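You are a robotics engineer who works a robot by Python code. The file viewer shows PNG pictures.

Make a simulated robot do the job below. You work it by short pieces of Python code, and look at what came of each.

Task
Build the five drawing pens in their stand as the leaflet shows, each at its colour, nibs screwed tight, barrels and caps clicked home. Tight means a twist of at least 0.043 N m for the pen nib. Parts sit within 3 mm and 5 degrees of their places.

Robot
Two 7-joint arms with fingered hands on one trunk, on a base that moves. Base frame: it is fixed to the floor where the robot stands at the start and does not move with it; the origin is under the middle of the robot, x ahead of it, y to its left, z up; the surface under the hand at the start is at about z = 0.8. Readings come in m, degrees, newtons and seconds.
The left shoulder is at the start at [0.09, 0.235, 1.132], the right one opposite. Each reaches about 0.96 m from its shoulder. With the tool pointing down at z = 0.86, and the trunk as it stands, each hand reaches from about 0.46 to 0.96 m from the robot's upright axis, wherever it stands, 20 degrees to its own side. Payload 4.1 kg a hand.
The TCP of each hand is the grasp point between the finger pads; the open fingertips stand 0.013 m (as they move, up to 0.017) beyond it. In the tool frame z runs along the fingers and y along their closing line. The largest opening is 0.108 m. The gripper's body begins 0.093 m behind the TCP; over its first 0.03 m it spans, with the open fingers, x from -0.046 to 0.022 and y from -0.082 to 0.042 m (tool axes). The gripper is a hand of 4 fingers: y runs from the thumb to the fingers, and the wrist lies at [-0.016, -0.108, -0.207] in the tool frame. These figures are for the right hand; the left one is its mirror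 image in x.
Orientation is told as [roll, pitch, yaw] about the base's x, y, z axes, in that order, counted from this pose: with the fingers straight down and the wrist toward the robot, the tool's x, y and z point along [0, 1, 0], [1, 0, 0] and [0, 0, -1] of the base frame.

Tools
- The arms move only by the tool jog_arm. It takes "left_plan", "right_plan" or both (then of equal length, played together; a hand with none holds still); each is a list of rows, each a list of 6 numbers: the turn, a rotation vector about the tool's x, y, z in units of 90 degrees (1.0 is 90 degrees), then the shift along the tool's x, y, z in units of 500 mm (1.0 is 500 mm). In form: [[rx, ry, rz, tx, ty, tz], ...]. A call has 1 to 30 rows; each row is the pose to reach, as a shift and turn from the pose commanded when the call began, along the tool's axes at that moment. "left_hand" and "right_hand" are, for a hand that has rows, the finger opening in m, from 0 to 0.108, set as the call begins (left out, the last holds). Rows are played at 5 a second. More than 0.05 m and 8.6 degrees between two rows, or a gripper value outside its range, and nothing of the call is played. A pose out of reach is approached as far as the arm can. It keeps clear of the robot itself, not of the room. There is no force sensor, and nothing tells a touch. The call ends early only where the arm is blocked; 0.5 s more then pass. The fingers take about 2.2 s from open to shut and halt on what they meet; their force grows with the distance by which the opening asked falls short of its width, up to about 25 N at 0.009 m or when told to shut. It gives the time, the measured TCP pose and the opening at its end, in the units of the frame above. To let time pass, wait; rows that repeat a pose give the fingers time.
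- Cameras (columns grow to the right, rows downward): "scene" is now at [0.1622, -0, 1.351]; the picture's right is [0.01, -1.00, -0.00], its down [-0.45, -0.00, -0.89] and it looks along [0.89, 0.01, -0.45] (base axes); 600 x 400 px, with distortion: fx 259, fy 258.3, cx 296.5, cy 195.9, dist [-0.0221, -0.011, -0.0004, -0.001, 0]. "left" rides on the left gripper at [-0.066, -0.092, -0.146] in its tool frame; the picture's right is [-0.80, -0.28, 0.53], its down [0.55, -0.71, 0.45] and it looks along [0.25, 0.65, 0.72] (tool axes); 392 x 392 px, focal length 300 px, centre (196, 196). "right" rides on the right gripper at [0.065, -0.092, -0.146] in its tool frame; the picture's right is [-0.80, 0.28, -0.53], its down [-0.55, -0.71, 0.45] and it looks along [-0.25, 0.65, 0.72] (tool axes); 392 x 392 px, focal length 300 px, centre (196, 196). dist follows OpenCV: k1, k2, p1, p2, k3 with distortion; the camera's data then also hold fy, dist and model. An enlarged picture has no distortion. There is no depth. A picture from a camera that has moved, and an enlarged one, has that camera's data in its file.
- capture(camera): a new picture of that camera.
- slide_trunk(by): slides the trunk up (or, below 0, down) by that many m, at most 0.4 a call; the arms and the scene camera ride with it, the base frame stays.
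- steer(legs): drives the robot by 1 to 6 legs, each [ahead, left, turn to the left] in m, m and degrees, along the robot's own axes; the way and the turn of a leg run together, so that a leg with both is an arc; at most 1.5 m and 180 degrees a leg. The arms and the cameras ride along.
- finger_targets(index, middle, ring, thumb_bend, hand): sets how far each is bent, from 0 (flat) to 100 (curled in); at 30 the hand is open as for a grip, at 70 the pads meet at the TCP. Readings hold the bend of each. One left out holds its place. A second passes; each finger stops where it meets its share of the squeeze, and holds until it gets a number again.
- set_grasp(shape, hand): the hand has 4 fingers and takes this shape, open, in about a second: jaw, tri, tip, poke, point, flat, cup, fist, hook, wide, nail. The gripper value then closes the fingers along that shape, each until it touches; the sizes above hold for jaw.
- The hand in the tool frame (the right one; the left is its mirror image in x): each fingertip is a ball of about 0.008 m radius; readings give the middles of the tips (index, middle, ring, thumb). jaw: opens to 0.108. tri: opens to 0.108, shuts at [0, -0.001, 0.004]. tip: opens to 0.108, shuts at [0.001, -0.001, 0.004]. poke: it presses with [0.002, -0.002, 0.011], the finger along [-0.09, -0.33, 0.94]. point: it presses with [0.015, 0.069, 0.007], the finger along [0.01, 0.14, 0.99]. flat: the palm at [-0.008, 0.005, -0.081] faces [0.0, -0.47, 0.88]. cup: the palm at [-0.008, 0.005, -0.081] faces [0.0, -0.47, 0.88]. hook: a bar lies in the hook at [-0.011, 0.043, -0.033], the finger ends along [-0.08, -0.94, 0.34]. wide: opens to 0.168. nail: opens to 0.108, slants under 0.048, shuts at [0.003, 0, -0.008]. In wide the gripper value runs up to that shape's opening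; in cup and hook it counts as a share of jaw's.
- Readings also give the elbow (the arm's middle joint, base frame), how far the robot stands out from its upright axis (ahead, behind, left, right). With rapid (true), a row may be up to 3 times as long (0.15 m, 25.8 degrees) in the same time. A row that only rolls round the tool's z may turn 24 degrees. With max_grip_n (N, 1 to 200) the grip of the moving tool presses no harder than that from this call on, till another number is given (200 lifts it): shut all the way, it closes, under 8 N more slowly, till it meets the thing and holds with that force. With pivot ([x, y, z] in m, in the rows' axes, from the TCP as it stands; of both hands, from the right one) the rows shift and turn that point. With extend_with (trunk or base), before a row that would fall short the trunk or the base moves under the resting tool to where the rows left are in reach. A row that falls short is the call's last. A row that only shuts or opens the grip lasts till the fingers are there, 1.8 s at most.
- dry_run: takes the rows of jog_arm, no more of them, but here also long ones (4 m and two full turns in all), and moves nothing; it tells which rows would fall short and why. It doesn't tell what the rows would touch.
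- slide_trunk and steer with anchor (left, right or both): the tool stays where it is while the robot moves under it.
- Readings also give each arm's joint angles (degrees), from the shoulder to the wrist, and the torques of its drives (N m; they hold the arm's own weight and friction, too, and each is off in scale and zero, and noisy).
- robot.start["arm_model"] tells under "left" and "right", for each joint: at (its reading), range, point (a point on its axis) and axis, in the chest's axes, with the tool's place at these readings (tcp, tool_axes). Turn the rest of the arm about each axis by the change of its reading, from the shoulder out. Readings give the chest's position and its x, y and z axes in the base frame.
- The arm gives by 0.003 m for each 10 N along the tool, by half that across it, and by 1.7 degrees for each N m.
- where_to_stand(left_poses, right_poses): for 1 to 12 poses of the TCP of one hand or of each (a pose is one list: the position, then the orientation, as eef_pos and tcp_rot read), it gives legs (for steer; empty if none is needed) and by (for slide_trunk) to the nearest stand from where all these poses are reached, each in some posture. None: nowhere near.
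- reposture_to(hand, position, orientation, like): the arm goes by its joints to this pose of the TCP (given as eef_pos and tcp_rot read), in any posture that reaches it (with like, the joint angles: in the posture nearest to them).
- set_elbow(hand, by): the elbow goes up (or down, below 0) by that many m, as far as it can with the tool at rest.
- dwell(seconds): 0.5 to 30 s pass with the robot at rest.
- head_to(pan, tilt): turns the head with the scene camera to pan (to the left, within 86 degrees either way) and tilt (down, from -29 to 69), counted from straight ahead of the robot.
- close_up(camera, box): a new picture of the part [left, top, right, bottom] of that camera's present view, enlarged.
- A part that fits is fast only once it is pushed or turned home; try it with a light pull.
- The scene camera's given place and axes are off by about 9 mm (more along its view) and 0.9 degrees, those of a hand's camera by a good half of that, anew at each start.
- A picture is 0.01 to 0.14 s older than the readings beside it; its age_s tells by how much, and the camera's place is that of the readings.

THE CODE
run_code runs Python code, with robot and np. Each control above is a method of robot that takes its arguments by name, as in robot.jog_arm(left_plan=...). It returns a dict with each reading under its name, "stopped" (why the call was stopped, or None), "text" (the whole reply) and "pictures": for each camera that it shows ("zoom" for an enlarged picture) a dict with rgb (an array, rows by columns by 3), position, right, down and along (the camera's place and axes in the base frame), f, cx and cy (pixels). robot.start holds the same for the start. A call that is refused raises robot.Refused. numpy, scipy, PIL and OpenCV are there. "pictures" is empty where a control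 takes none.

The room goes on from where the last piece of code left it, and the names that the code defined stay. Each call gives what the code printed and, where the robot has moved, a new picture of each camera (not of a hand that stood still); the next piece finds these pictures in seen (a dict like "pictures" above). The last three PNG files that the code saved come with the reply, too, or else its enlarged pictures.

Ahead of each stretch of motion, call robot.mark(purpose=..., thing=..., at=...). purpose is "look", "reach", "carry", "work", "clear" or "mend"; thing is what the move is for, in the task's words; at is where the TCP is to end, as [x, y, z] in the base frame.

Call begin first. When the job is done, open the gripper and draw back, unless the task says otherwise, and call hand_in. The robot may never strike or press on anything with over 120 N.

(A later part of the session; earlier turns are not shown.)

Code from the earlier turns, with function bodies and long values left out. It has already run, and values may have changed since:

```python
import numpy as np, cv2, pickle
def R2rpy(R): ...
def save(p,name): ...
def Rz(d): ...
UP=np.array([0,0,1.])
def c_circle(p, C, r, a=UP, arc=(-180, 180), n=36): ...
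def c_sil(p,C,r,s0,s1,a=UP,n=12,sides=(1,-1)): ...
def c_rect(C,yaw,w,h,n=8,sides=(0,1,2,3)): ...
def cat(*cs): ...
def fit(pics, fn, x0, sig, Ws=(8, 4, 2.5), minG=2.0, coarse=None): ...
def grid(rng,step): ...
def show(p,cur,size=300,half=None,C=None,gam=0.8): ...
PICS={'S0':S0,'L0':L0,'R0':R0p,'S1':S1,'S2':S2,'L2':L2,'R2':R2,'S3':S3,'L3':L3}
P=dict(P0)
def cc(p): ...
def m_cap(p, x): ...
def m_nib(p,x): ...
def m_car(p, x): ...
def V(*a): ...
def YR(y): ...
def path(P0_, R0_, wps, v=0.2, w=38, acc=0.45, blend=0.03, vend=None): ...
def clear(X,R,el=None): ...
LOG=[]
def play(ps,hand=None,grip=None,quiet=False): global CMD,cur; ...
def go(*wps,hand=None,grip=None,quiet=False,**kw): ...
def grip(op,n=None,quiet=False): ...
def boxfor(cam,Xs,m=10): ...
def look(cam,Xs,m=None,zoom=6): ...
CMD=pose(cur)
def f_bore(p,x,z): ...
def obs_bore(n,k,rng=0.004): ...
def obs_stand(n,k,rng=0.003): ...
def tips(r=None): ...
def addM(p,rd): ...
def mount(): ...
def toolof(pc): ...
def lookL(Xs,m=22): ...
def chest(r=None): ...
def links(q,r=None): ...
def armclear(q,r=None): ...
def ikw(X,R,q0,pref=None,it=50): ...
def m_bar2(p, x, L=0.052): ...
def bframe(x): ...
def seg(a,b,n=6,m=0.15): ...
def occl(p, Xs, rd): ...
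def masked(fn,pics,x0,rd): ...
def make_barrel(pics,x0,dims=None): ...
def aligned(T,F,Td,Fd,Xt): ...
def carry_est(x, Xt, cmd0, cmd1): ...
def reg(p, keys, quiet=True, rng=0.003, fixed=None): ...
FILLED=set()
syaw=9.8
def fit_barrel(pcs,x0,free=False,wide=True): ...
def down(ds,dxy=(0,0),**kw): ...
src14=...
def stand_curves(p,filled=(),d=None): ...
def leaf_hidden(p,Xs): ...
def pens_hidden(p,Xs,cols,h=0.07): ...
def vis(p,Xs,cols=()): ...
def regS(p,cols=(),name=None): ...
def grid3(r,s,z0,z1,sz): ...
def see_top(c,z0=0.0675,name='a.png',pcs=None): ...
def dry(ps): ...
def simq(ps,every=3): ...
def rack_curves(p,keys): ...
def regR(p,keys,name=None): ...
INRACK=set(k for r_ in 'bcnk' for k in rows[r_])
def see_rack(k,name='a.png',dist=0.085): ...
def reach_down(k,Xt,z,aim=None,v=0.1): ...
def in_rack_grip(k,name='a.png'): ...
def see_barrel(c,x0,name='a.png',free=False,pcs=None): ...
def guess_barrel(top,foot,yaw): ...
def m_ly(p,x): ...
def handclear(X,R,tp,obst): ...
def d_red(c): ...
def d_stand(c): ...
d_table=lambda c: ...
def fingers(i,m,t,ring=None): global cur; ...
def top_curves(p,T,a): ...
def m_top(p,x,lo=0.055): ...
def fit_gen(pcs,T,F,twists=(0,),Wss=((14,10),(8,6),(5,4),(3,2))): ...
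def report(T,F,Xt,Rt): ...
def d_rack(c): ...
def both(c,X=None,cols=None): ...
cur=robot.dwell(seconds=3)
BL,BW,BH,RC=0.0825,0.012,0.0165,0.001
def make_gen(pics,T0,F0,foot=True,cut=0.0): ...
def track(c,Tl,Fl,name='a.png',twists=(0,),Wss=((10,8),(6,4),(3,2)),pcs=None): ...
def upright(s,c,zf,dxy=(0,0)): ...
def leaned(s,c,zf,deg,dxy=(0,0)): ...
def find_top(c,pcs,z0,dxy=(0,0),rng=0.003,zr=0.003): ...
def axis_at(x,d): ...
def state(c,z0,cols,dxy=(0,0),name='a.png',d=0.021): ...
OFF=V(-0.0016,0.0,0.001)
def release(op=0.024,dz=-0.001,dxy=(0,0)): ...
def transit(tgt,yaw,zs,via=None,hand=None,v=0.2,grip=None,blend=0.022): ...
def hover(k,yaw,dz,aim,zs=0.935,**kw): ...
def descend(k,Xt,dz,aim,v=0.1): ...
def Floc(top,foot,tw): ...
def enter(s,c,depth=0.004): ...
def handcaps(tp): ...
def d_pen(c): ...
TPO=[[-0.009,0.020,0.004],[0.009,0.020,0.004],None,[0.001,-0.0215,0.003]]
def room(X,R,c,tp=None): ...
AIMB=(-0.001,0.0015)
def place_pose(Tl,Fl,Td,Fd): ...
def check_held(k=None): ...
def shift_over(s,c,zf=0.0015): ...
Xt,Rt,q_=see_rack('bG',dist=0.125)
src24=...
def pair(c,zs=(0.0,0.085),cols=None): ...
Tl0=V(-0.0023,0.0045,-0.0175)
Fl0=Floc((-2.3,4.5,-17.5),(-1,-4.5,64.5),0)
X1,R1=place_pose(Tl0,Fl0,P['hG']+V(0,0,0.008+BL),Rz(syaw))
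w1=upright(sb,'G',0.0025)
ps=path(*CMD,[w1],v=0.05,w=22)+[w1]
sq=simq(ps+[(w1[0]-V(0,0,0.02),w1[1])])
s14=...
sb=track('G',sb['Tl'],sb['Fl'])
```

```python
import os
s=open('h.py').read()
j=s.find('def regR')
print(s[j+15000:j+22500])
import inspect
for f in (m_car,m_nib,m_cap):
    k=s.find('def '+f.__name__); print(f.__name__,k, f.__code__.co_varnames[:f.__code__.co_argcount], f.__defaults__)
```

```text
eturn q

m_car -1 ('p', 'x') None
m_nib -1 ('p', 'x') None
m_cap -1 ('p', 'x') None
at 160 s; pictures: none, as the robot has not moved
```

```python
w1=upright(sb,'G',0.0015)
print(np.round((w1[0]-CMD[0])*1000,1),R2rpy(w1[1]),room(w1[0],w1[1],'G'))
robot.mark(purpose='carry',thing='green barrel',at=[float(v) for v in w1[0]-V(0,0,0.008)])
go(w1,v=0.04,w=15)
sb=track('G',sb['Tl'],sb['Fl'])
```

```text
[-0.4  0.  -1.3] [ -0.2132  -3.9358 -60.6685] {'Y': np.float64(64.4), 'W': np.float64(109.1), 'B': np.float64(18.0), 'R': np.float64(157.8)}
t 160.5 cmd [ 0.9696 -0.4368  0.8937] err mm [-2.6  0.8  1.1] rot [-0.4, -4.0, -60.7] open 0.0047 elb [0.7248, -0.0635, 1.2199] q [70, 31, -90, 80, 66, -26, 19] clr 0.083  
reg left 76 0.78 0.34 shift [-1.1  0.1 -1.4] turn [-0.15 -0.    0.  ]
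reg scene 135 1.0 0.12 shift [ 0.8  0.1 -0.7] turn [ 0.02 -0.04  0.  ]
foot-hole mm [-0.11 -0.73  1.89] tilt [-0.18  0.92] twist -0.5 fit 0.88 0.37
 in tool: top [ -0.9   0.5 -18.4] foot [-0.6 -3.7 64. ] beta 2.9 face [0.94 0.34 0.01] tool-cmd [-1.1  0.   2. ] tips [[-10.3, 8.0, 3.6], [8.9, 6.6, 4.0], [0.1, -11.6, 3.4]]
at 161 s; pictures: scene, left, a.png
```

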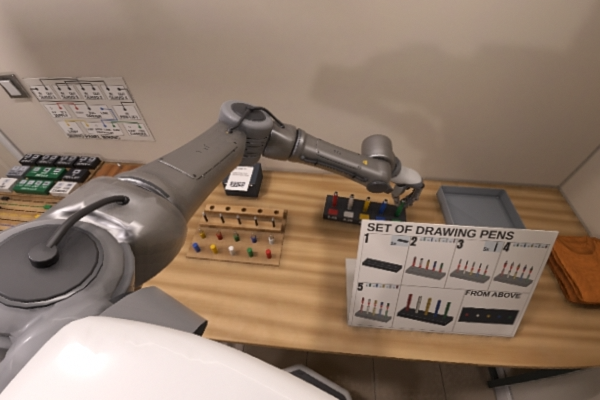

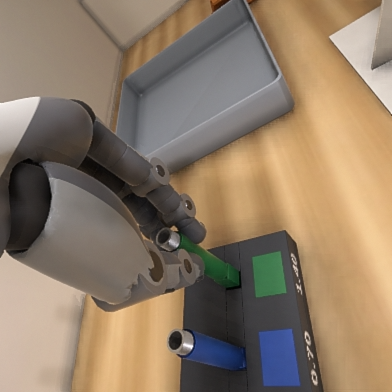

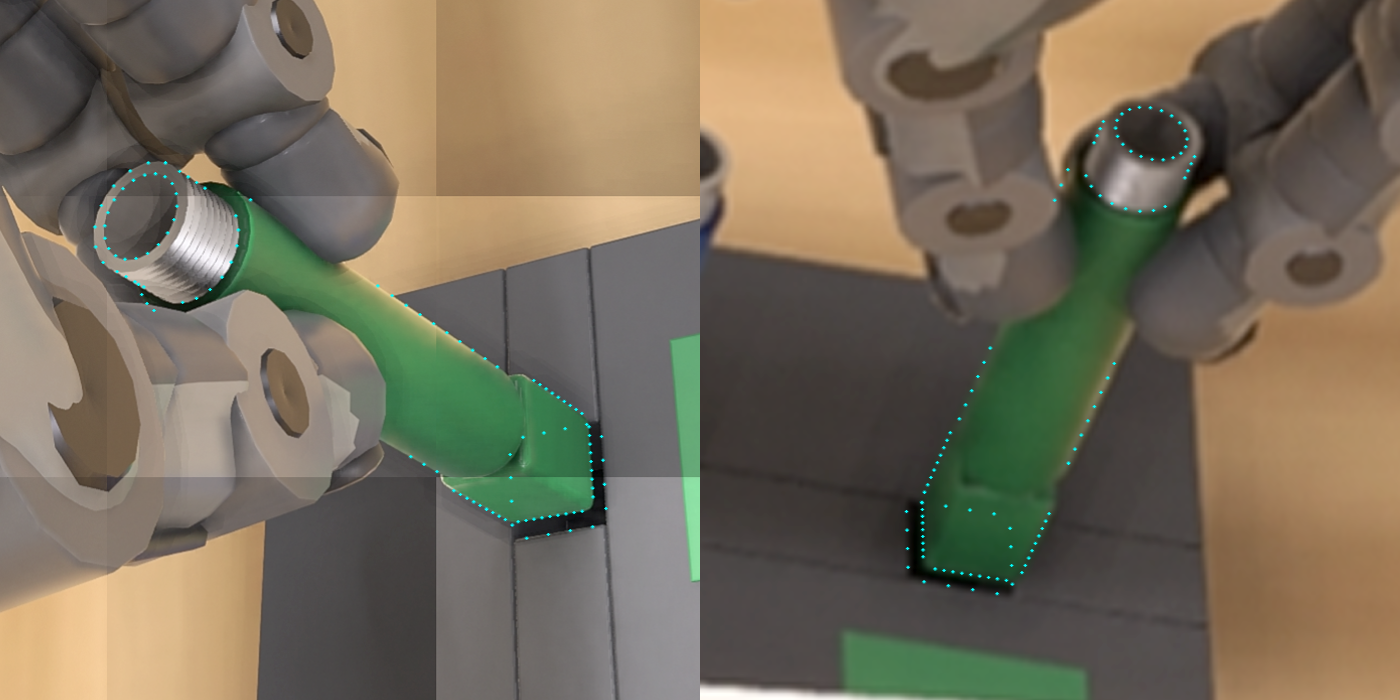

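```python
d=Rz(syaw)@V(0.0001,0.0007,0)
X,R=CMD
play([(X+d+V(0,0,-0.0002),R),(X+d+V(0,0,-0.0012),R)]+[(X+d-V(0,0,z/1000),R) for z in (2.5,4,5.5,7)])
st=state('G',0.0775,'RWYBG')
print(cur['left_joint torques'] if 'left_joint torques' in cur else [k for k in cur])
```

```text
t 162.2 cmd [ 0.9696 -0.4361  0.8867] err mm [-0.9  0.1  1.6] rot [-0.4, -4.0, -60.9] open 0.0047 elb [0.7251, -0.0628, 1.2171] q [70, 30, -90, 79, 66, -26, 19] clr 0.086  
reg left 75 0.8 0.4 shift [ 0.7 -0.1 -1.2] turn [-0.06  0.   -0.01]
reg scene 132 1.0 0.12 shift [ 0.7  0.1 -0.6] turn [ 0.02 -0.04  0.  ]
G top-hole mm [-0.55  1.39 78.67] tilt [-0.5   1.21] 0.84 0.31
  in tool [-0.9 -0.6  2. ] tool-cmd [-1.2 -0.   2.7] tq [23.88, 7.04, 6.83, 0.62] tips [[-10.3, 8.0, 3.6], [8.9, 6.6, 4.0], [0.1, -11.6, 3.4]]
[23.88, 7.04, 6.83, 0.62, -0.68, 0.53, 0.3]
at 162 s; pictures: scene, left, a.png
```

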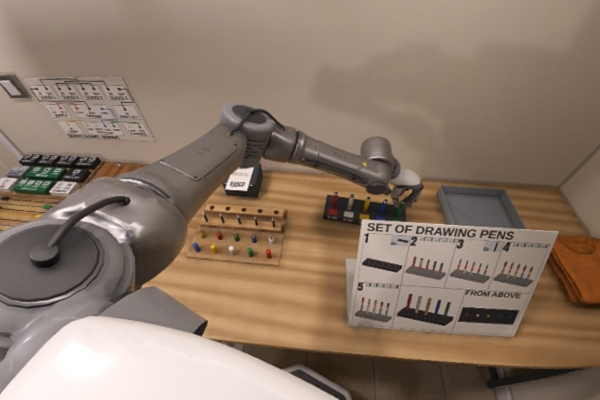

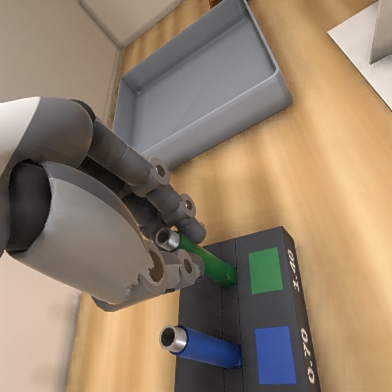

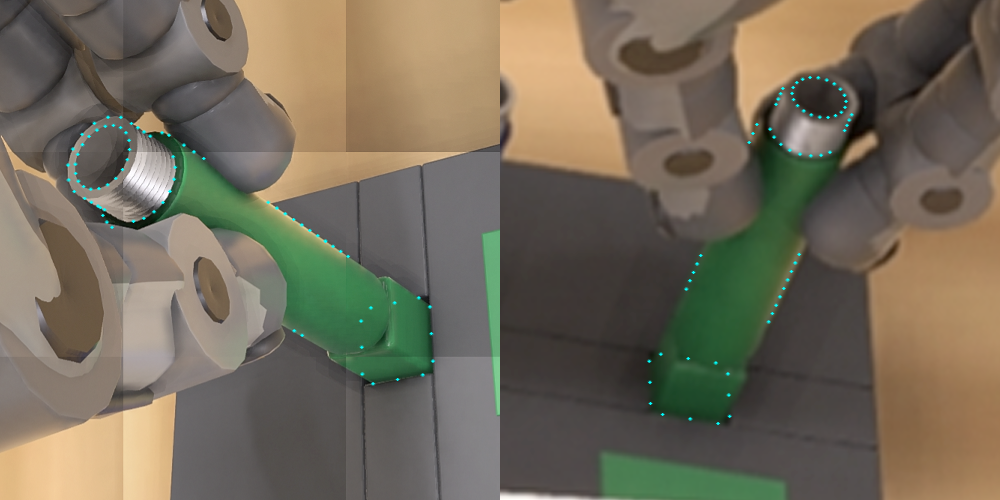

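```python
robot.mark(purpose='work',thing='green barrel',at=[float(v) for v in CMD[0]-V(0,0,0.011)])
d=Rz(syaw)@V(0.0,-0.0012,0)
down([3,6,9,12,14,15.5,16.5],dxy=d[:2])
st=state('G',0.0675,'RWYBG')
```

```text
t 164.1 cmd [ 0.9698 -0.4372  0.8702] err mm [-1.2  0.9  5.1] rot [-0.3, -4.1, -60.9] open 0.0058 elb [0.7249, -0.0699, 1.2027] q [69, 29, -90, 77, 66, -25, 18] clr 0.091  
reg left 73 0.79 0.38 shift [ 0.2  0.6 -1.2] turn [-0.02  0.01 -0.  ]
reg scene 128 1.0 0.12 shift [ 0.7  0.1 -0.5] turn [ 0.02 -0.04  0.  ]
G top-hole mm [-0.12 -0.9  67.7 ] tilt [ 0.09 -0.64] 0.89 0.32
  in tool [-0.9 -0.1  0.3] tool-cmd [-1.1 -0.1  6.5] tq [20.82, 5.52, 3.85, 0.23] tips [[-10.3, 8.0, 3.6], [10.2, 6.9, 2.9], [-0.1, -10.5, 2.3]]
at 164 s; pictures: scene, left, a.png
```

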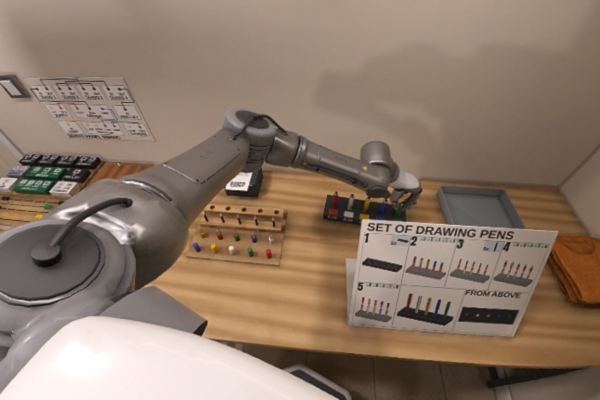

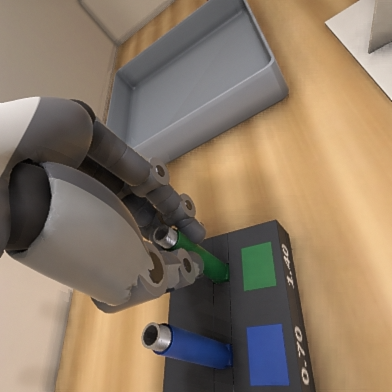

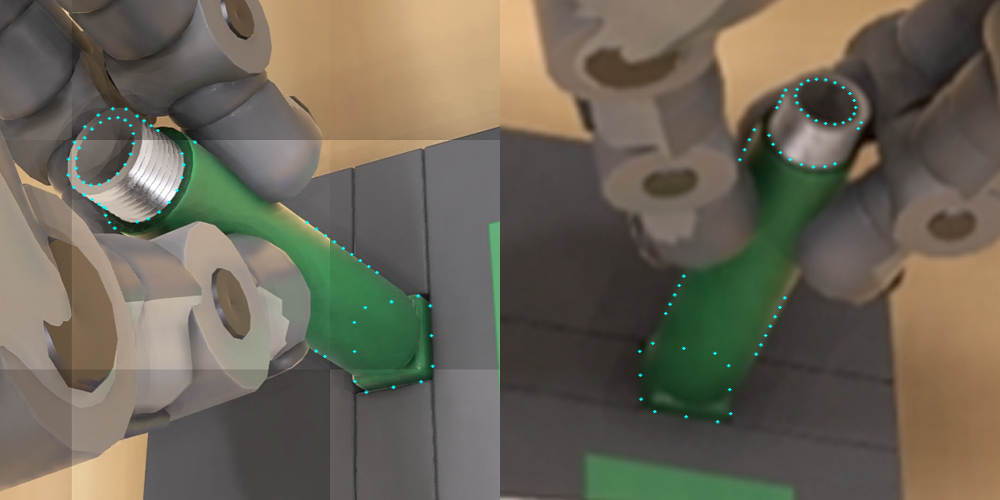

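```python
down([-3,-6,-8,-9,-9],dxy=(Rz(syaw)@V(0,0.0005,0))[:2])
st=state('G',0.0675,'RWYBG')
print(type(st), [type(a) for a in st] if isinstance(st,tuple) else st.keys())
```

```text
t 165.6 cmd [ 0.9697 -0.4368  0.8792] err mm [-2.  -0.3 -1.2] rot [-0.4, -4.0, -60.8] open 0.0045 elb [0.7224, -0.0674, 1.2155] q [69, 30, -91, 78, 65, -25, 19] clr 0.089  
reg left 74 0.81 0.31 shift [-0.6 -0.5 -1.3] turn [-0.14  0.   -0.01]
reg scene 135 1.0 0.11 shift [ 0.8  0.2 -0.8] turn [ 0.03 -0.04 -0.  ]
G top-hole mm [-0.6  -0.05 67.87] tilt [-0.41  0.09] 0.9 0.29
  in tool [-0.8  0.2  2.6] tool-cmd [-1.6  0.3 -0. ] tq [29.17, 7.77, 9.37, 1.53] tips [[-10.9, 8.4, 3.1], [9.4, 7.2, 4.0], [-0.1, -10.5, 2.3]]
<class 'tuple'> [<class 'numpy.ndarray'>, <class 'numpy.ndarray'>, <class 'numpy.ndarray'>]
at 166 s; pictures: scene, a.png
```

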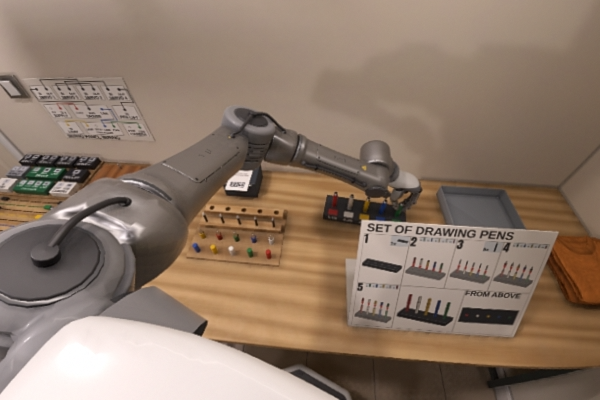

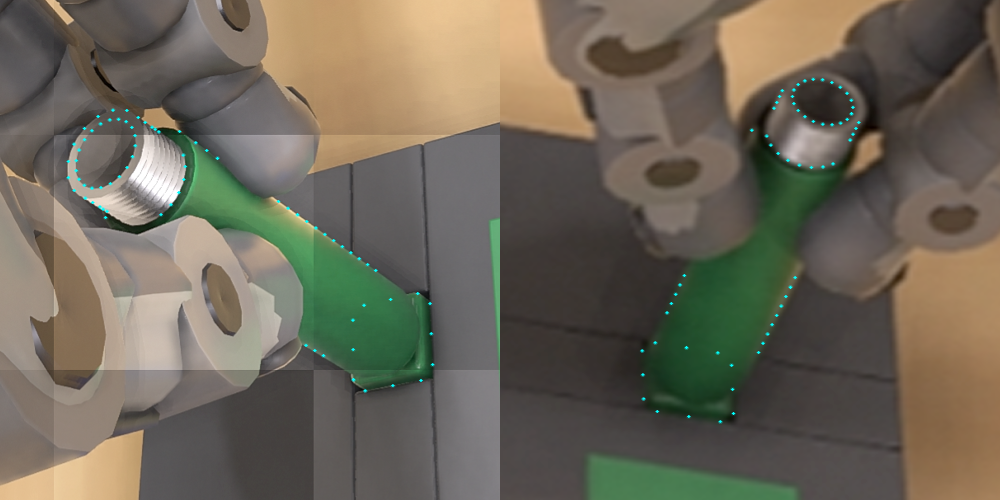

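```python
FILLED.add('G');INRACK.discard('bG')
st=state('B',0.0675,'RWYBG')
print(room(CMD[0],CMD[1],'G',TPO), room(CMD[0],CMD[1],'G'))
print(sorted(INRACK)); print(OFF)
for k in ['c1','c2','c3','c4','c5','nY','nR','nG','nB','nW','kB','kY','kW','kG','kR']+['h'+c for c in 'RWYBG']: print(k,P[k])
```

```text
reg left 74 0.77 0.33 shift [-0.6 -0.5 -1.4] turn [-0.15  0.   -0.01]
reg scene 135 1.0 0.1 shift [ 0.8  0.2 -0.8] turn [ 0.03 -0.04 -0.  ]
B top-hole mm [-1.2  -0.62 68.77] tilt [-0.01 -0.71] 0.96 0.17
  in tool [ 15.6 -48.6  -1.7] tool-cmd [-1.6  0.3 -0. ] tq [29.17, 7.77, 9.37, 1.53] tips [[-10.9, 8.4, 3.1], [9.4, 7.2, 4.0], [-0.1, -10.5, 2.3]]
{'B': np.float64(4.8), 'Y': np.float64(52.7), 'W': np.float64(100.0), 'R': np.float64(149.7)} {'B': np.float64(13.3), 'Y': np.float64(56.7), 'W': np.float64(104.4), 'R': np.float64(154.1)}
['c1', 'c2', 'c3', 'c4', 'c5', 'kB', 'kG', 'kR', 'kW', 'kY', 'nB', 'nG', 'nR', 'nW', 'nY']
[-0.0016  0.      0.001 ]
c1 [0.7178 0.1378 0.8714]
c2 [0.7336 0.0841 0.8715]
c3 [0.7495 0.0304 0.8714]
c4 [ 0.7653 -0.0234  0.8714]
c5 [ 0.7812 -0.0771  0.8714]
nY [0.67   0.1236 0.8341]
nR [0.6857 0.0699 0.8344]
nG [0.7017 0.0163 0.8345]
nB [ 0.7175 -0.0375  0.8346]
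nW [ 0.7333 -0.0912  0.8343]
kB [0.6223 0.1096 0.8444]
kY [0.638  0.0559 0.8447]
kW [0.6536 0.002  0.8446]
kG [ 0.6696 -0.0517  0.8444]
kR [ 0.6855 -0.1054  0.8446]
hR [ 0.9326 -0.2323  0.8297]
hW [ 0.9414 -0.2835  0.8297]
hY [ 0.9503 -0.3346  0.8297]
hB [ 0.9591 -0.3858  0.8297]
hG [ 0.9679 -0.437   0.8297]
at 166 s; pictures: a.png
```

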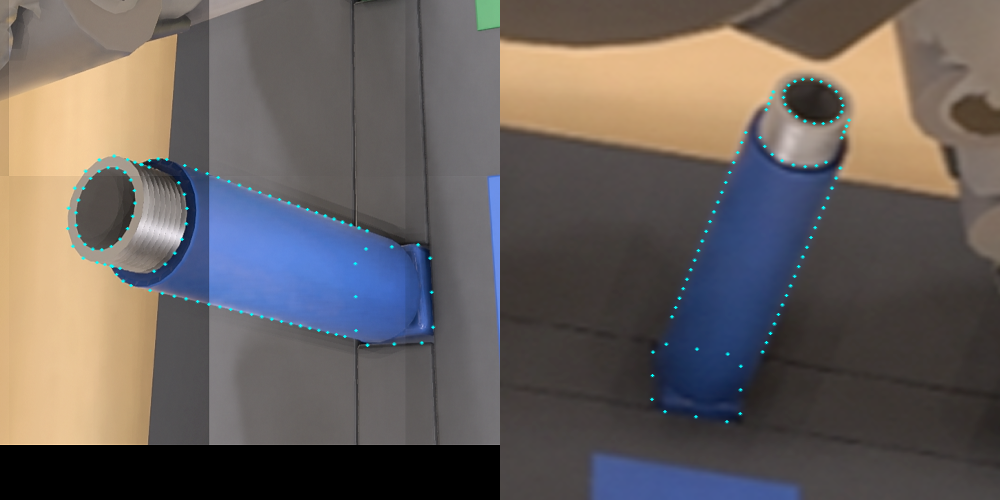

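```python
pcs=pair('B',zs=(0,0.07),cols='RWYBG')
ims=[]
for c in 'BG':
    p=pcs[0];H=P['h'+c]
    cv=cat(*[c_rect(H+V(0,0,z),syaw,0.012,0.012,n=5,sides=(2,)) for z in (0,0.0015,0.003)])
    ims.append(show(p,cv,600,half=0.011,C=H,gam=0.6))
    print(c,np.degrees(np.arctan2(*(lambda d:(d[2],np.hypot(d[0],d[1])))(p['position']-H))))
ims2=[]
for c in 'RWYBG':
    p=pcs[1];H=P['h'+c]
    cv=cat(*[c_rect(H+V(0,0,z),syaw,0.012,0.012,n=3,sides=(2,)) for z in (0,)])
    ims2.append(show(p,cv,240,half=0.012,C=H,gam=0.6))
save(np.vstack([np.hstack(ims),np.hstack(ims2)]),'a.png')
```

```text
reg left 74 0.76 0.34 shift [-0.6 -0.5 -1.4] turn [-0.18  0.   -0.01]
reg scene 135 1.0 0.1 shift [ 0.8  0.2 -0.8] turn [ 0.02 -0.04 -0.  ]
B 60.539205953116145
G 55.27249521324416
at 166 s; pictures: a.png
```

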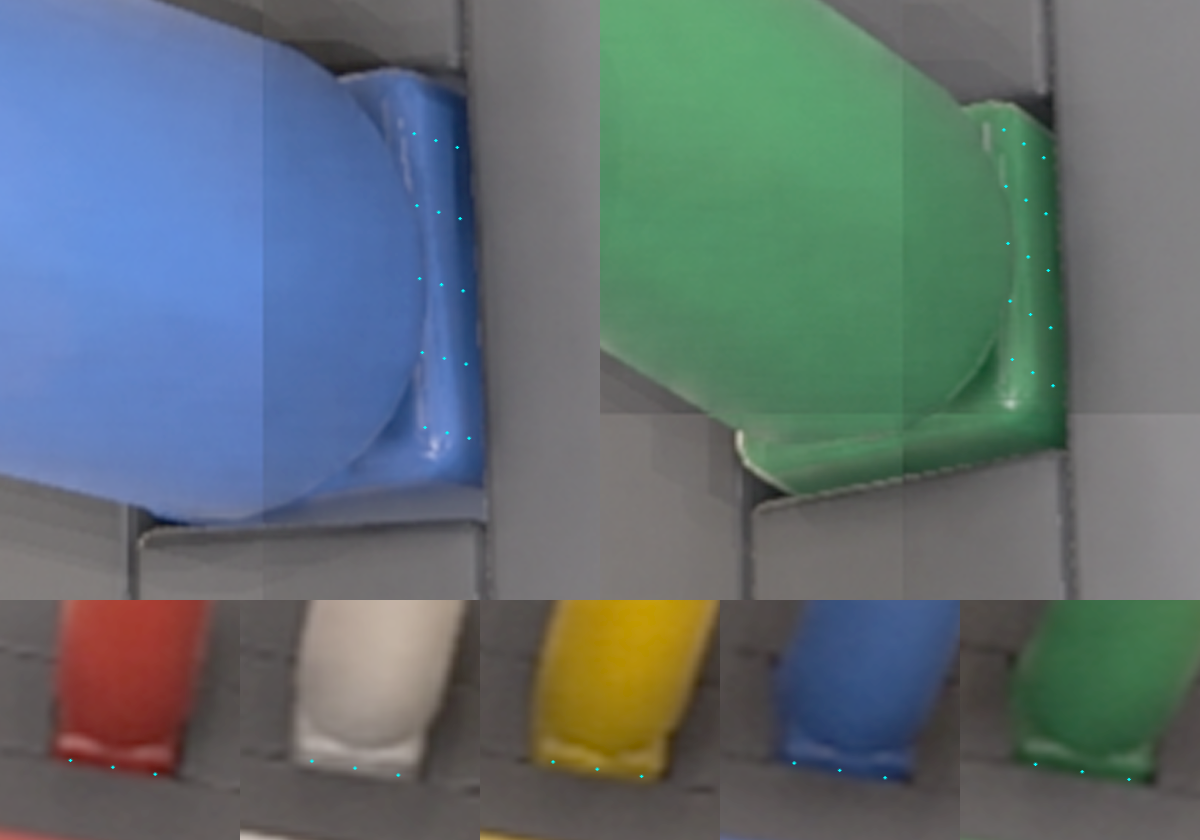

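```python
for i,(c_,X,R,r) in enumerate(LOG[:32]):
    t=np.round(np.array(r['left_fingertips'])*1000,1)
    print(i,r['t'],np.round(c_[0],3),'op',r['left_opening'],'idx',t[0].tolist(),'mid',t[1].tolist(),'th',t[3].tolist())
print(m_car(pcs[0],[P['c1'][0],P['c1'][1],P['c1'][2]-0.0085,P['c1'][2],0.00375,0.00255])[0].shape)
print(list(PICS)[:30])
```

```text
0 14.3 [ 0.819 -0.007  0.93 ] op 0.0328 idx [-10.1, 23.2, 4.0] mid [10.3, 23.3, 3.4] th [0.7, -24.6, 3.5]
1 15.6 [ 0.82  -0.008  0.867] op 0.0328 idx [-10.1, 23.2, 4.0] mid [10.3, 23.3, 3.4] th [0.7, -24.6, 3.5]
2 17.3 [ 0.82  -0.008  0.867] op 0.0066 idx [-10.1, 10.0, 4.8] mid [10.6, 10.2, 3.5] th [-0.9, -15.5, 3.5]
3 22.1 [ 0.936 -0.233  0.903] op 0.0044 idx [-10.1, 10.0, 4.8] mid [10.1, 2.4, 0.4] th [-1.2, -10.0, 2.2]
4 23.6 [ 0.937 -0.229  0.889] op 0.0042 idx [-10.7, 9.6, 5.2] mid [10.3, 3.7, 1.7] th [-1.2, -10.0, 2.2]
5 24.7 [ 0.937 -0.229  0.888] op 0.0029 idx [-10.7, 9.6, 5.2] mid [10.4, 3.4, 2.8] th [-1.4, -9.9, 2.6]
6 26.4 [ 0.937 -0.229  0.881] op 0.0033 idx [-10.0, 9.8, 4.0] mid [10.4, 3.4, 2.8] th [-1.4, -9.9, 2.6]
7 28.5 [ 0.937 -0.23   0.865] op 0.0036 idx [-12.2, 8.4, 4.1] mid [10.4, 3.7, 1.5] th [-0.9, -8.6, 2.2]
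8 29.8 [ 0.936 -0.229  0.862] op 0.0032 idx [-11.9, 7.7, 4.1] mid [10.4, 3.7, 1.5] th [-0.9, -8.6, 2.2]
9 31.1 [ 0.936 -0.229  0.869] op 0.003 idx [-11.1, 9.0, 4.6] mid [10.4, 3.7, 1.5] th [-0.9, -8.6, 2.2]
10 32.2 [ 0.937 -0.229  0.872] op 0.0022 idx [-11.9, 7.7, 4.8] mid [9.6, 2.8, 3.4] th [-0.9, -8.6, 2.2]
11 33.9 [ 0.937 -0.229  0.872] op 0.0254 idx [-8.9, 19.6, 3.7] mid [9.8, 20.5, 4.2] th [0.9, -19.5, 3.4]
12 35.9 [ 0.932 -0.219  0.937] op 0.0247 idx [-8.9, 19.6, 3.7] mid [9.8, 20.5, 4.2] th [0.9, -19.5, 3.4]
13 40.7 [0.77  0.153 0.918] op 0.0249 idx [0.0, 19.8, 3.7] mid [9.6, -3.3, -50.8] th [1.4, -22.2, 2.0]
14 41.8 [0.773 0.154 0.872] op 0.0249 idx [0.0, 19.8, 3.7] mid [9.6, -3.3, -50.8] th [1.4, -22.2, 2.0]
15 43.3 [0.773 0.154 0.872] op 0.0113 idx [-0.8, 10.8, 4.1] mid [9.0, -3.2, -56.7] th [-0.5, -13.1, 3.1]
16 44.5 [0.773 0.154 0.88 ] op 0.0113 idx [-1.8, 11.0, 3.6] mid [9.2, -2.7, -64.7] th [-0.5, -13.1, 3.1]
17 49.0 [ 0.945 -0.282  0.903] op 0.0001 idx [-2.1, 3.0, 4.2] mid [8.9, -3.7, -57.3] th [-1.5, -6.3, 2.6]
18 51.5 [ 0.869 -0.271  0.892] op 0.0181 idx [-0.2, 17.2, 4.3] mid [8.7, -4.2, -50.8] th [1.6, -18.9, 3.1]
19 55.7 [ 0.87  -0.272  0.827] op 0.0281 idx [-9.2, 22.2, 3.7] mid [9.5, 22.4, 5.3] th [0.4, -22.0, 2.5]
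20 58.7 [ 0.87  -0.272  0.861] op 0.0112 idx [-9.9, 17.5, 5.4] mid [9.0, 17.3, 6.3] th [-1.2, -7.5, 2.0]
21 61.9 [ 0.938 -0.279  0.883] op 0.0095 idx [-8.9, 16.5, 5.4] mid [9.0, 17.3, 6.3] th [-0.7, -5.8, 2.5]
22 64.8 [ 0.943 -0.284  0.893] op 0.0086 idx [-8.9, 16.5, 5.4] mid [9.0, 17.3, 6.3] th [-1.9, -5.4, 1.8]
23 70.1 [ 0.94  -0.276  0.878] op 0.0084 idx [-8.9, 16.5, 5.4] mid [9.0, 17.3, 6.3] th [-1.9, -6.0, 1.3]
24 71.1 [ 0.94  -0.279  0.876] op 0.0084 idx [-8.9, 16.5, 5.4] mid [9.0, 17.3, 6.3] th [-1.9, -6.0, 1.3]
25 72.3 [ 0.94  -0.279  0.867] op 0.0085 idx [-8.9, 16.5, 5.4] mid [9.0, 17.3, 6.3] th [-1.9, -6.0, 1.3]
26 74.6 [ 0.939 -0.285  0.88 ] op 0.0248 idx [-8.9, 21.1, 4.0] mid [8.8, 18.8, 4.1] th [1.3, -22.1, 3.3]
27 77.9 [ 0.943 -0.288  0.932] op 0.025 idx [-8.9, 21.1, 4.0] mid [8.6, 20.9, 3.7] th [1.3, -22.1, 3.3]
28 79.1 [ 0.941 -0.286  0.889] op 0.025 idx [-8.9, 21.1, 4.0] mid [8.6, 20.9, 3.7] th [1.3, -22.1, 3.3]
29 80.4 [ 0.941 -0.286  0.889] op 0.0089 idx [-10.3, 12.4, 3.5] mid [9.5, 8.9, 3.3] th [-1.1, -9.1, 2.6]
30 81.3 [ 0.941 -0.286  0.889] op 0.0085 idx [-9.7, 10.9, 4.3] mid [9.5, 8.9, 3.3] th [-1.1, -9.1, 2.6]
31 83.0 [ 0.943 -0.281  0.88 ] op 0.0085 idx [-9.8, 12.3, 3.9] mid [9.5, 8.9, 3.3] th [-1.1, -9.1, 2.6]
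(36, 3)
['S0', 'L0', 'R0', 'S1', 'S2', 'L2', 'R2', 'S3', 'L3', 'L4', 'L5', 'L6', 'S6', '_t', 'L7']
at 166 s; pictures: none, as the robot has not moved
```

```python
robot.mark(purpose='clear',thing='green barrel',at=[0.968,-0.43,0.935])
release(0.023)
X,R=CMD
go((X+V(0,0,0.035),R),(V(X[0]-0.006,X[1]+0.012,0.936),YR(-63)),v=0.12,blend=0.012)
robot.mark(purpose='reach',thing='cartridge',at=[0.781,-0.077,0.863])
cur=robot.set_grasp(shape='tip',hand='left')
AIMC=(-0.0006,-0.001)
hover('c5',-73.6,0.028,AIMC,zs=0.936,hand=0.019)
Xt,Rt,q=see_rack('c5',dist=0.125)
```

```text
t 168.2 cmd [ 0.9637 -0.4248  0.936 ] err mm [-2.4  0.3  1.7] rot [-0.2, -0.1, -62.8] open 0.0228 elb [0.7369, -0.0561, 1.2645] q [77, 34, -92, 85, 74, -31, 16] clr 0.083  
t 173.1 cmd [ 0.7836 -0.0779  0.8994] err mm [-2.1  1.6 -0.6] rot [-0.1, 0.0, -73.5] open 0.0184 elb [0.5685, 0.1987, 1.3338] q [64, 81, -99, 118, 98, -19, -34] clr 0.241  
regR 200 0.76 0.67 shift [0.1 2.  0.4] turn [0.24 0.11 0.16]
c5 in tool [-0.5 -1.5 26.6] tool-cmd [-1.6 -0.4 -1.4] rpy [ -0.09  -0.24 -73.63] tips [[0.6, 17.3, 3.5], [0.7, -18.8, 2.7]]
at 173 s; pictures: scene, left, a.png
```

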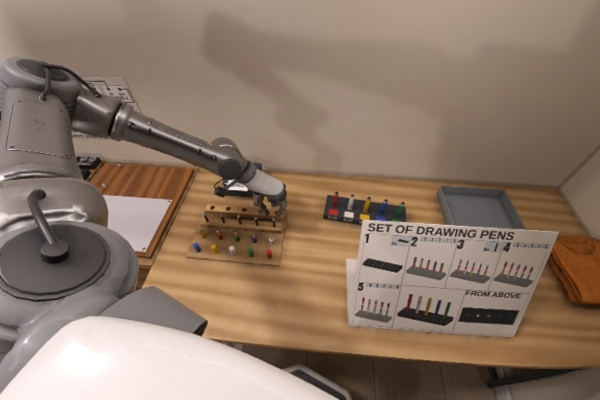

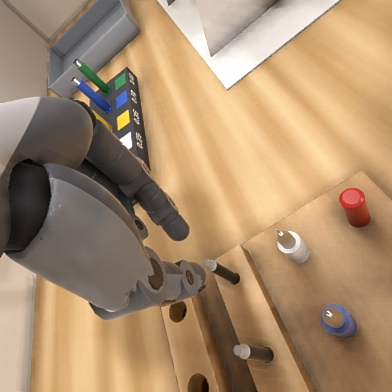

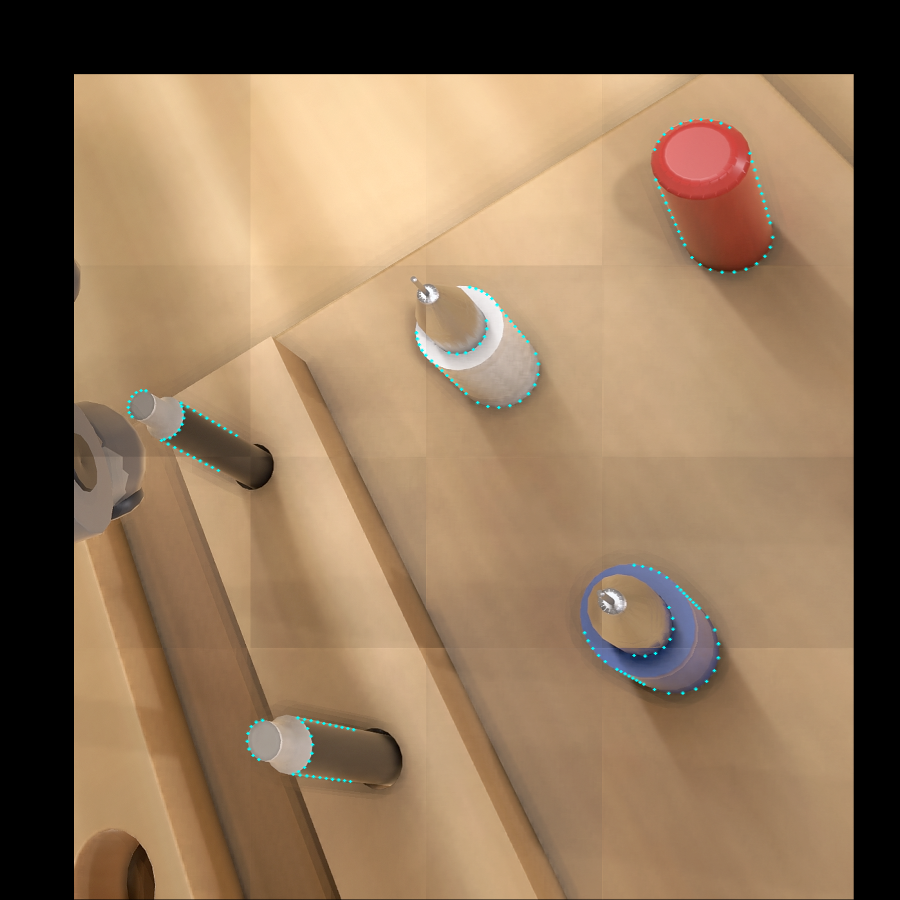

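```python
AIMC=(-0.0003,-0.0008)
descend('c5',Xt,-0.009,AIMC)
Xt,Rt,q=see_rack('c5',dist=0.125)
def ballc(p,C,r,n=40):
    return c_circle(p,C,r,p['position']-C+V(1e-4,0,0),n=n)
t=np.array(cur['left_fingertips'])
pp=cc(lookL([Xt+Rt@t[0],Xt+Rt@t[3],P['c5']],40));X2,R2=toolof(pp)
cv=cat(ballc(pp,X2+R2@t[0],0.008),ballc(pp,X2+R2@t[3],0.008),c_circle(pp,X2+R2@(Rt.T@(P['c5']-Xt)),0.00255,n=12))
save(show(pp,cv,900),'b.png')
```

```text
t 174.4 cmd [ 0.7833 -0.0774  0.8638] err mm [-1.6  0.5  0.6] rot [-0.1, 0.0, -73.5] open 0.0184 elb [0.5768, 0.1956, 1.3142] q [63, 78, -102, 115, 97, -15, -35] clr 0.249  
regR 196 0.71 0.71 shift [-0.2  1.7  0.6] turn [0.28 0.14 0.14]
c5 in tool [ 0.5 -1.3 -7.9] tool-cmd [-2.2 -1.1 -0.3] rpy [ -0.12  -0.26 -73.64] tips [[0.6, 17.3, 3.5], [0.7, -18.8, 2.7]]
at 174 s; pictures: scene, left, a.png, b.png
```

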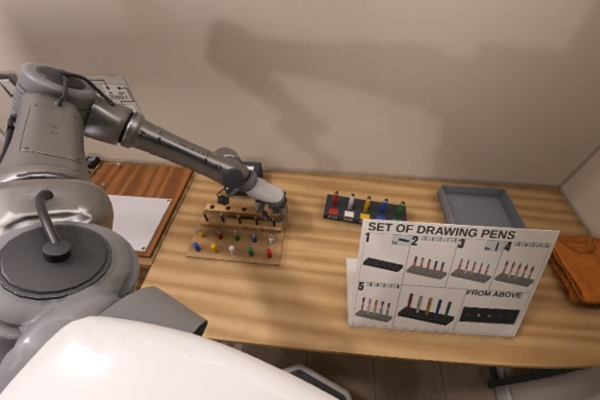

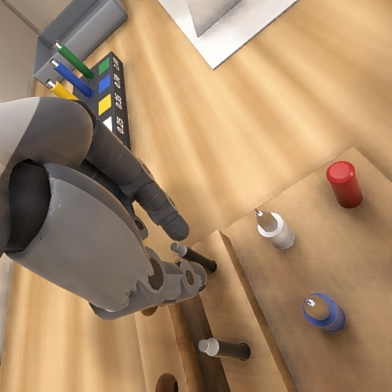

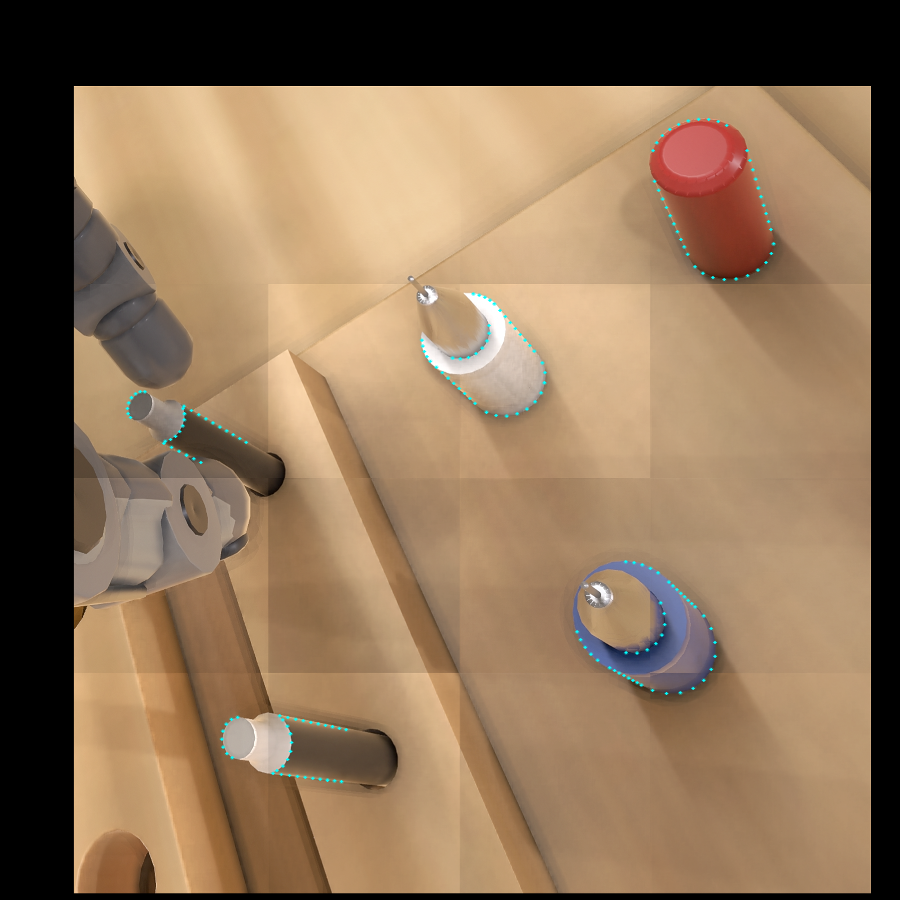

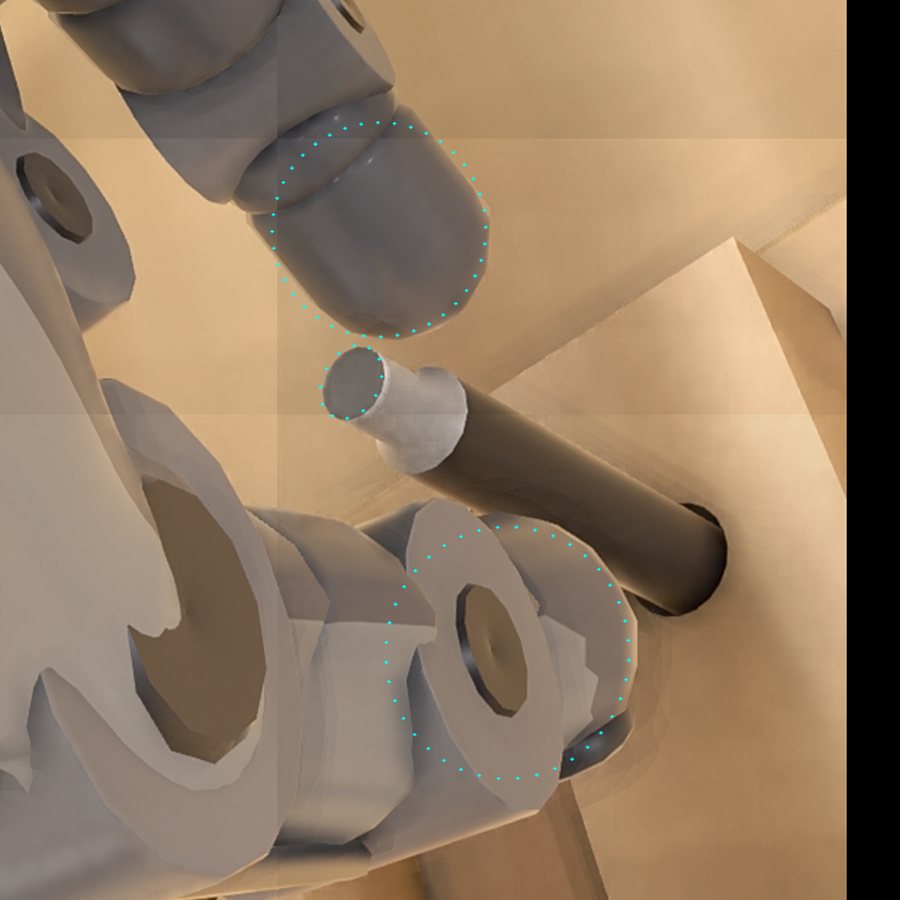

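```python
X,R=CMD
CMD_=(X+R@V(0.0003,-0.0003,0.001),R)
r=play([CMD_,CMD_],hand=0.0,grip=3)
check_held()
def m_cart(p,T,a,lo=0.060,foot=True):
    cs=[c_circle(p,T,0.00245,a,n=14),c_circle(p,T-a*0.0085,0.0037,a,arc=(-70,70),n=8),c_sil(p,T,0.00372,-lo,-0.0105,a,n=22)]
    if foot: cs.append(c_circle(p,T-a*CL,0.0035,a,arc=(-70,70),n=10))
    return cat(*cs)
CL=0.062
def TA(x):
    a=V(x[3],x[4],1);return V(*x[:3]),a/np.linalg.norm(a)
def cart_in_rack(k,name='a.png'):
    keys=[j for j in INRACK if j!=k and np.linalg.norm((P[j]-P[k])[:2])<0.125]
    p=lookL([P[j] for j in keys]+[P[j]-V(0,0,0.04) for j in keys]+[P[k],P[k]-V(0,0,0.045)],30);q=regR(p,keys);Xt,Rt=toolof(q)
    x=V(*P[k],0,0);f0=lambda p,x:m_cart(p,*TA(x),lo=0.036,foot=False)
    for Ws,co in (((5,4),grid(0.002,0.0004)),((3,2,2),None)):
        fn=masked(f0,[q],x,cur);x,inf=fit([q],fn,x,[.002,.002,.0002,.02,.02],Ws=Ws,coarse=co)
    T,a=TA(x)
    print('moved',np.round(Rt.T@(x[:3]-P[k])*1000,1),'tilt',np.round(np.degrees(Rt.T@a)[:2],2),inf['inl'],'top in tool',np.round(Rt.T@(x[:3]-Xt)*1000,1))
    save(show(q,fn(q,x),700),name);return Rt.T@(T-Xt),Rt.T@a
Tl,al=cart_in_rack('c5')
```

```text
t 175.3 cmd [ 0.7835 -0.077   0.8628] err mm [-1.3  0.7 -0.3] rot [-0.1, 0.0, -73.5] open 0.0002 elb [0.5756, 0.1909, 1.3111] q [63, 78, -101, 115, 97, -16, -35] clr 0.25  
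held? tips [[-1.6, 8.9, 5.7], [9.6, -3.8, -50.6], [1.1, -12.3, 3.9]] open 0.0002
regR 164 0.7 0.73 shift [-0.2  1.1 -0.2] turn [0.2  0.19 0.14]
moved [-0.4 -0.4 -0.5] tilt [-1.56 -1.7 ] 0.77 top in tool [-0.7 -2.  -8.3]
at 175 s; pictures: scene, left, a.png
```

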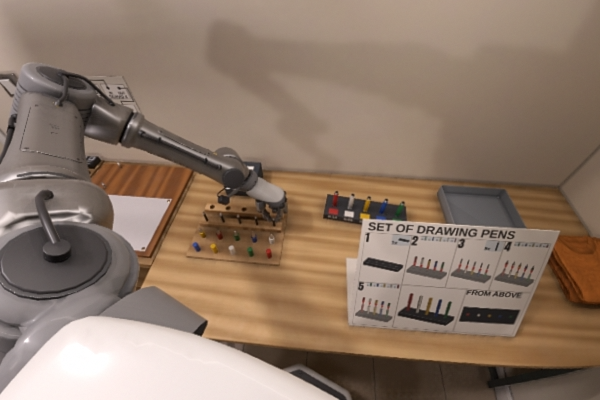

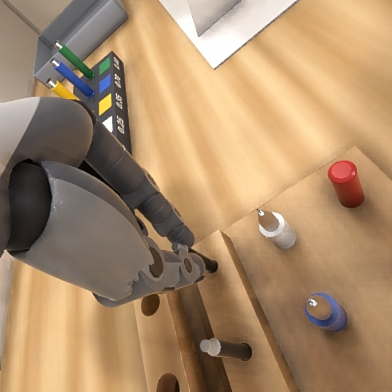

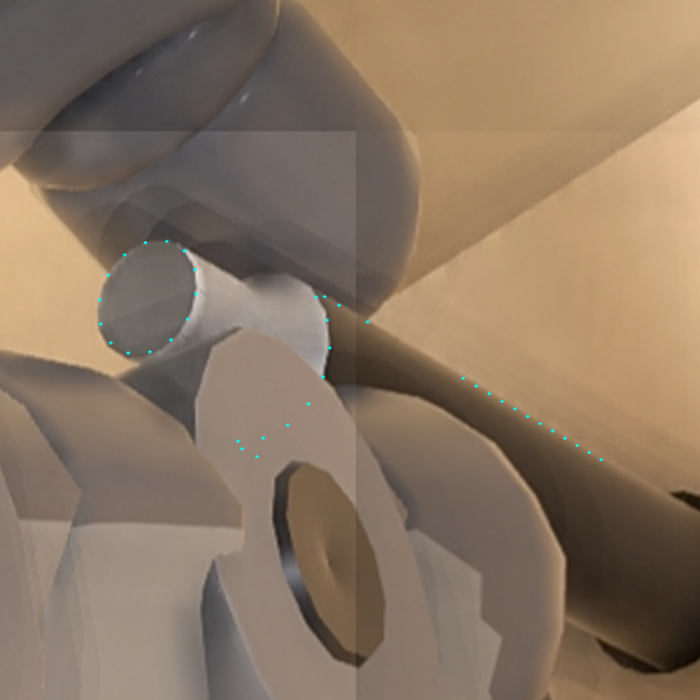

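```python
BT={c:P['h'+c]+V(0,0,0.0677) for c in 'RWYBG'}
def cart_hover(c,yaw,footl,zf=0.004,zs=0.963,via=None):
    R=YR(yaw);t=BT[c]+V(0,0,zf)-R@footl-OFF
    robot.mark(purpose='carry',thing='cartridge',at=[float(v) for v in t-V(0,0,0.046)])
    return transit(t,yaw,zs,via=via,blend=0.03)
INRACK.discard('c5')
cart_hover('R',-80,V(-0.0005,-0.0015,0.0537))
check_held()
pcs=pair('R',zs=(0,0.14),cols='RWYBG')
Xt,Rt=toolof(pcs[0]);T=Xt+Rt@V(-0.0007,-0.002,-0.0083)
save(np.hstack([show(p,cat(m_cart(p,T,UP),*top_curves(p,BT['R'],UP)),750) for p in pcs]),'a.png')
```

```text
t 178.5 cmd [ 0.9349 -0.2337  0.9541] err mm [-2.1  1.1 -0.3] rot [-0.1, 0.1, -79.6] open 0.0016 elb [0.6861, 0.0807, 1.3091] q [75, 56, -89, 94, 111, -35, -37] clr 0.184  
held? tips [[-1.5, 7.6, 5.1], [8.9, -4.1, -57.9], [1.1, -12.3, 3.9]] open 0.0016
reg left 204 0.95 0.16 shift [ 0.   0.9 -1.3] turn [-0.01 -0.01  0.03]
reg scene 135 1.0 0.14 shift [ 0.7  0.1 -0.6] turn [ 0.02 -0.04 -0.  ]
at 179 s; pictures: scene, left, a.png
```

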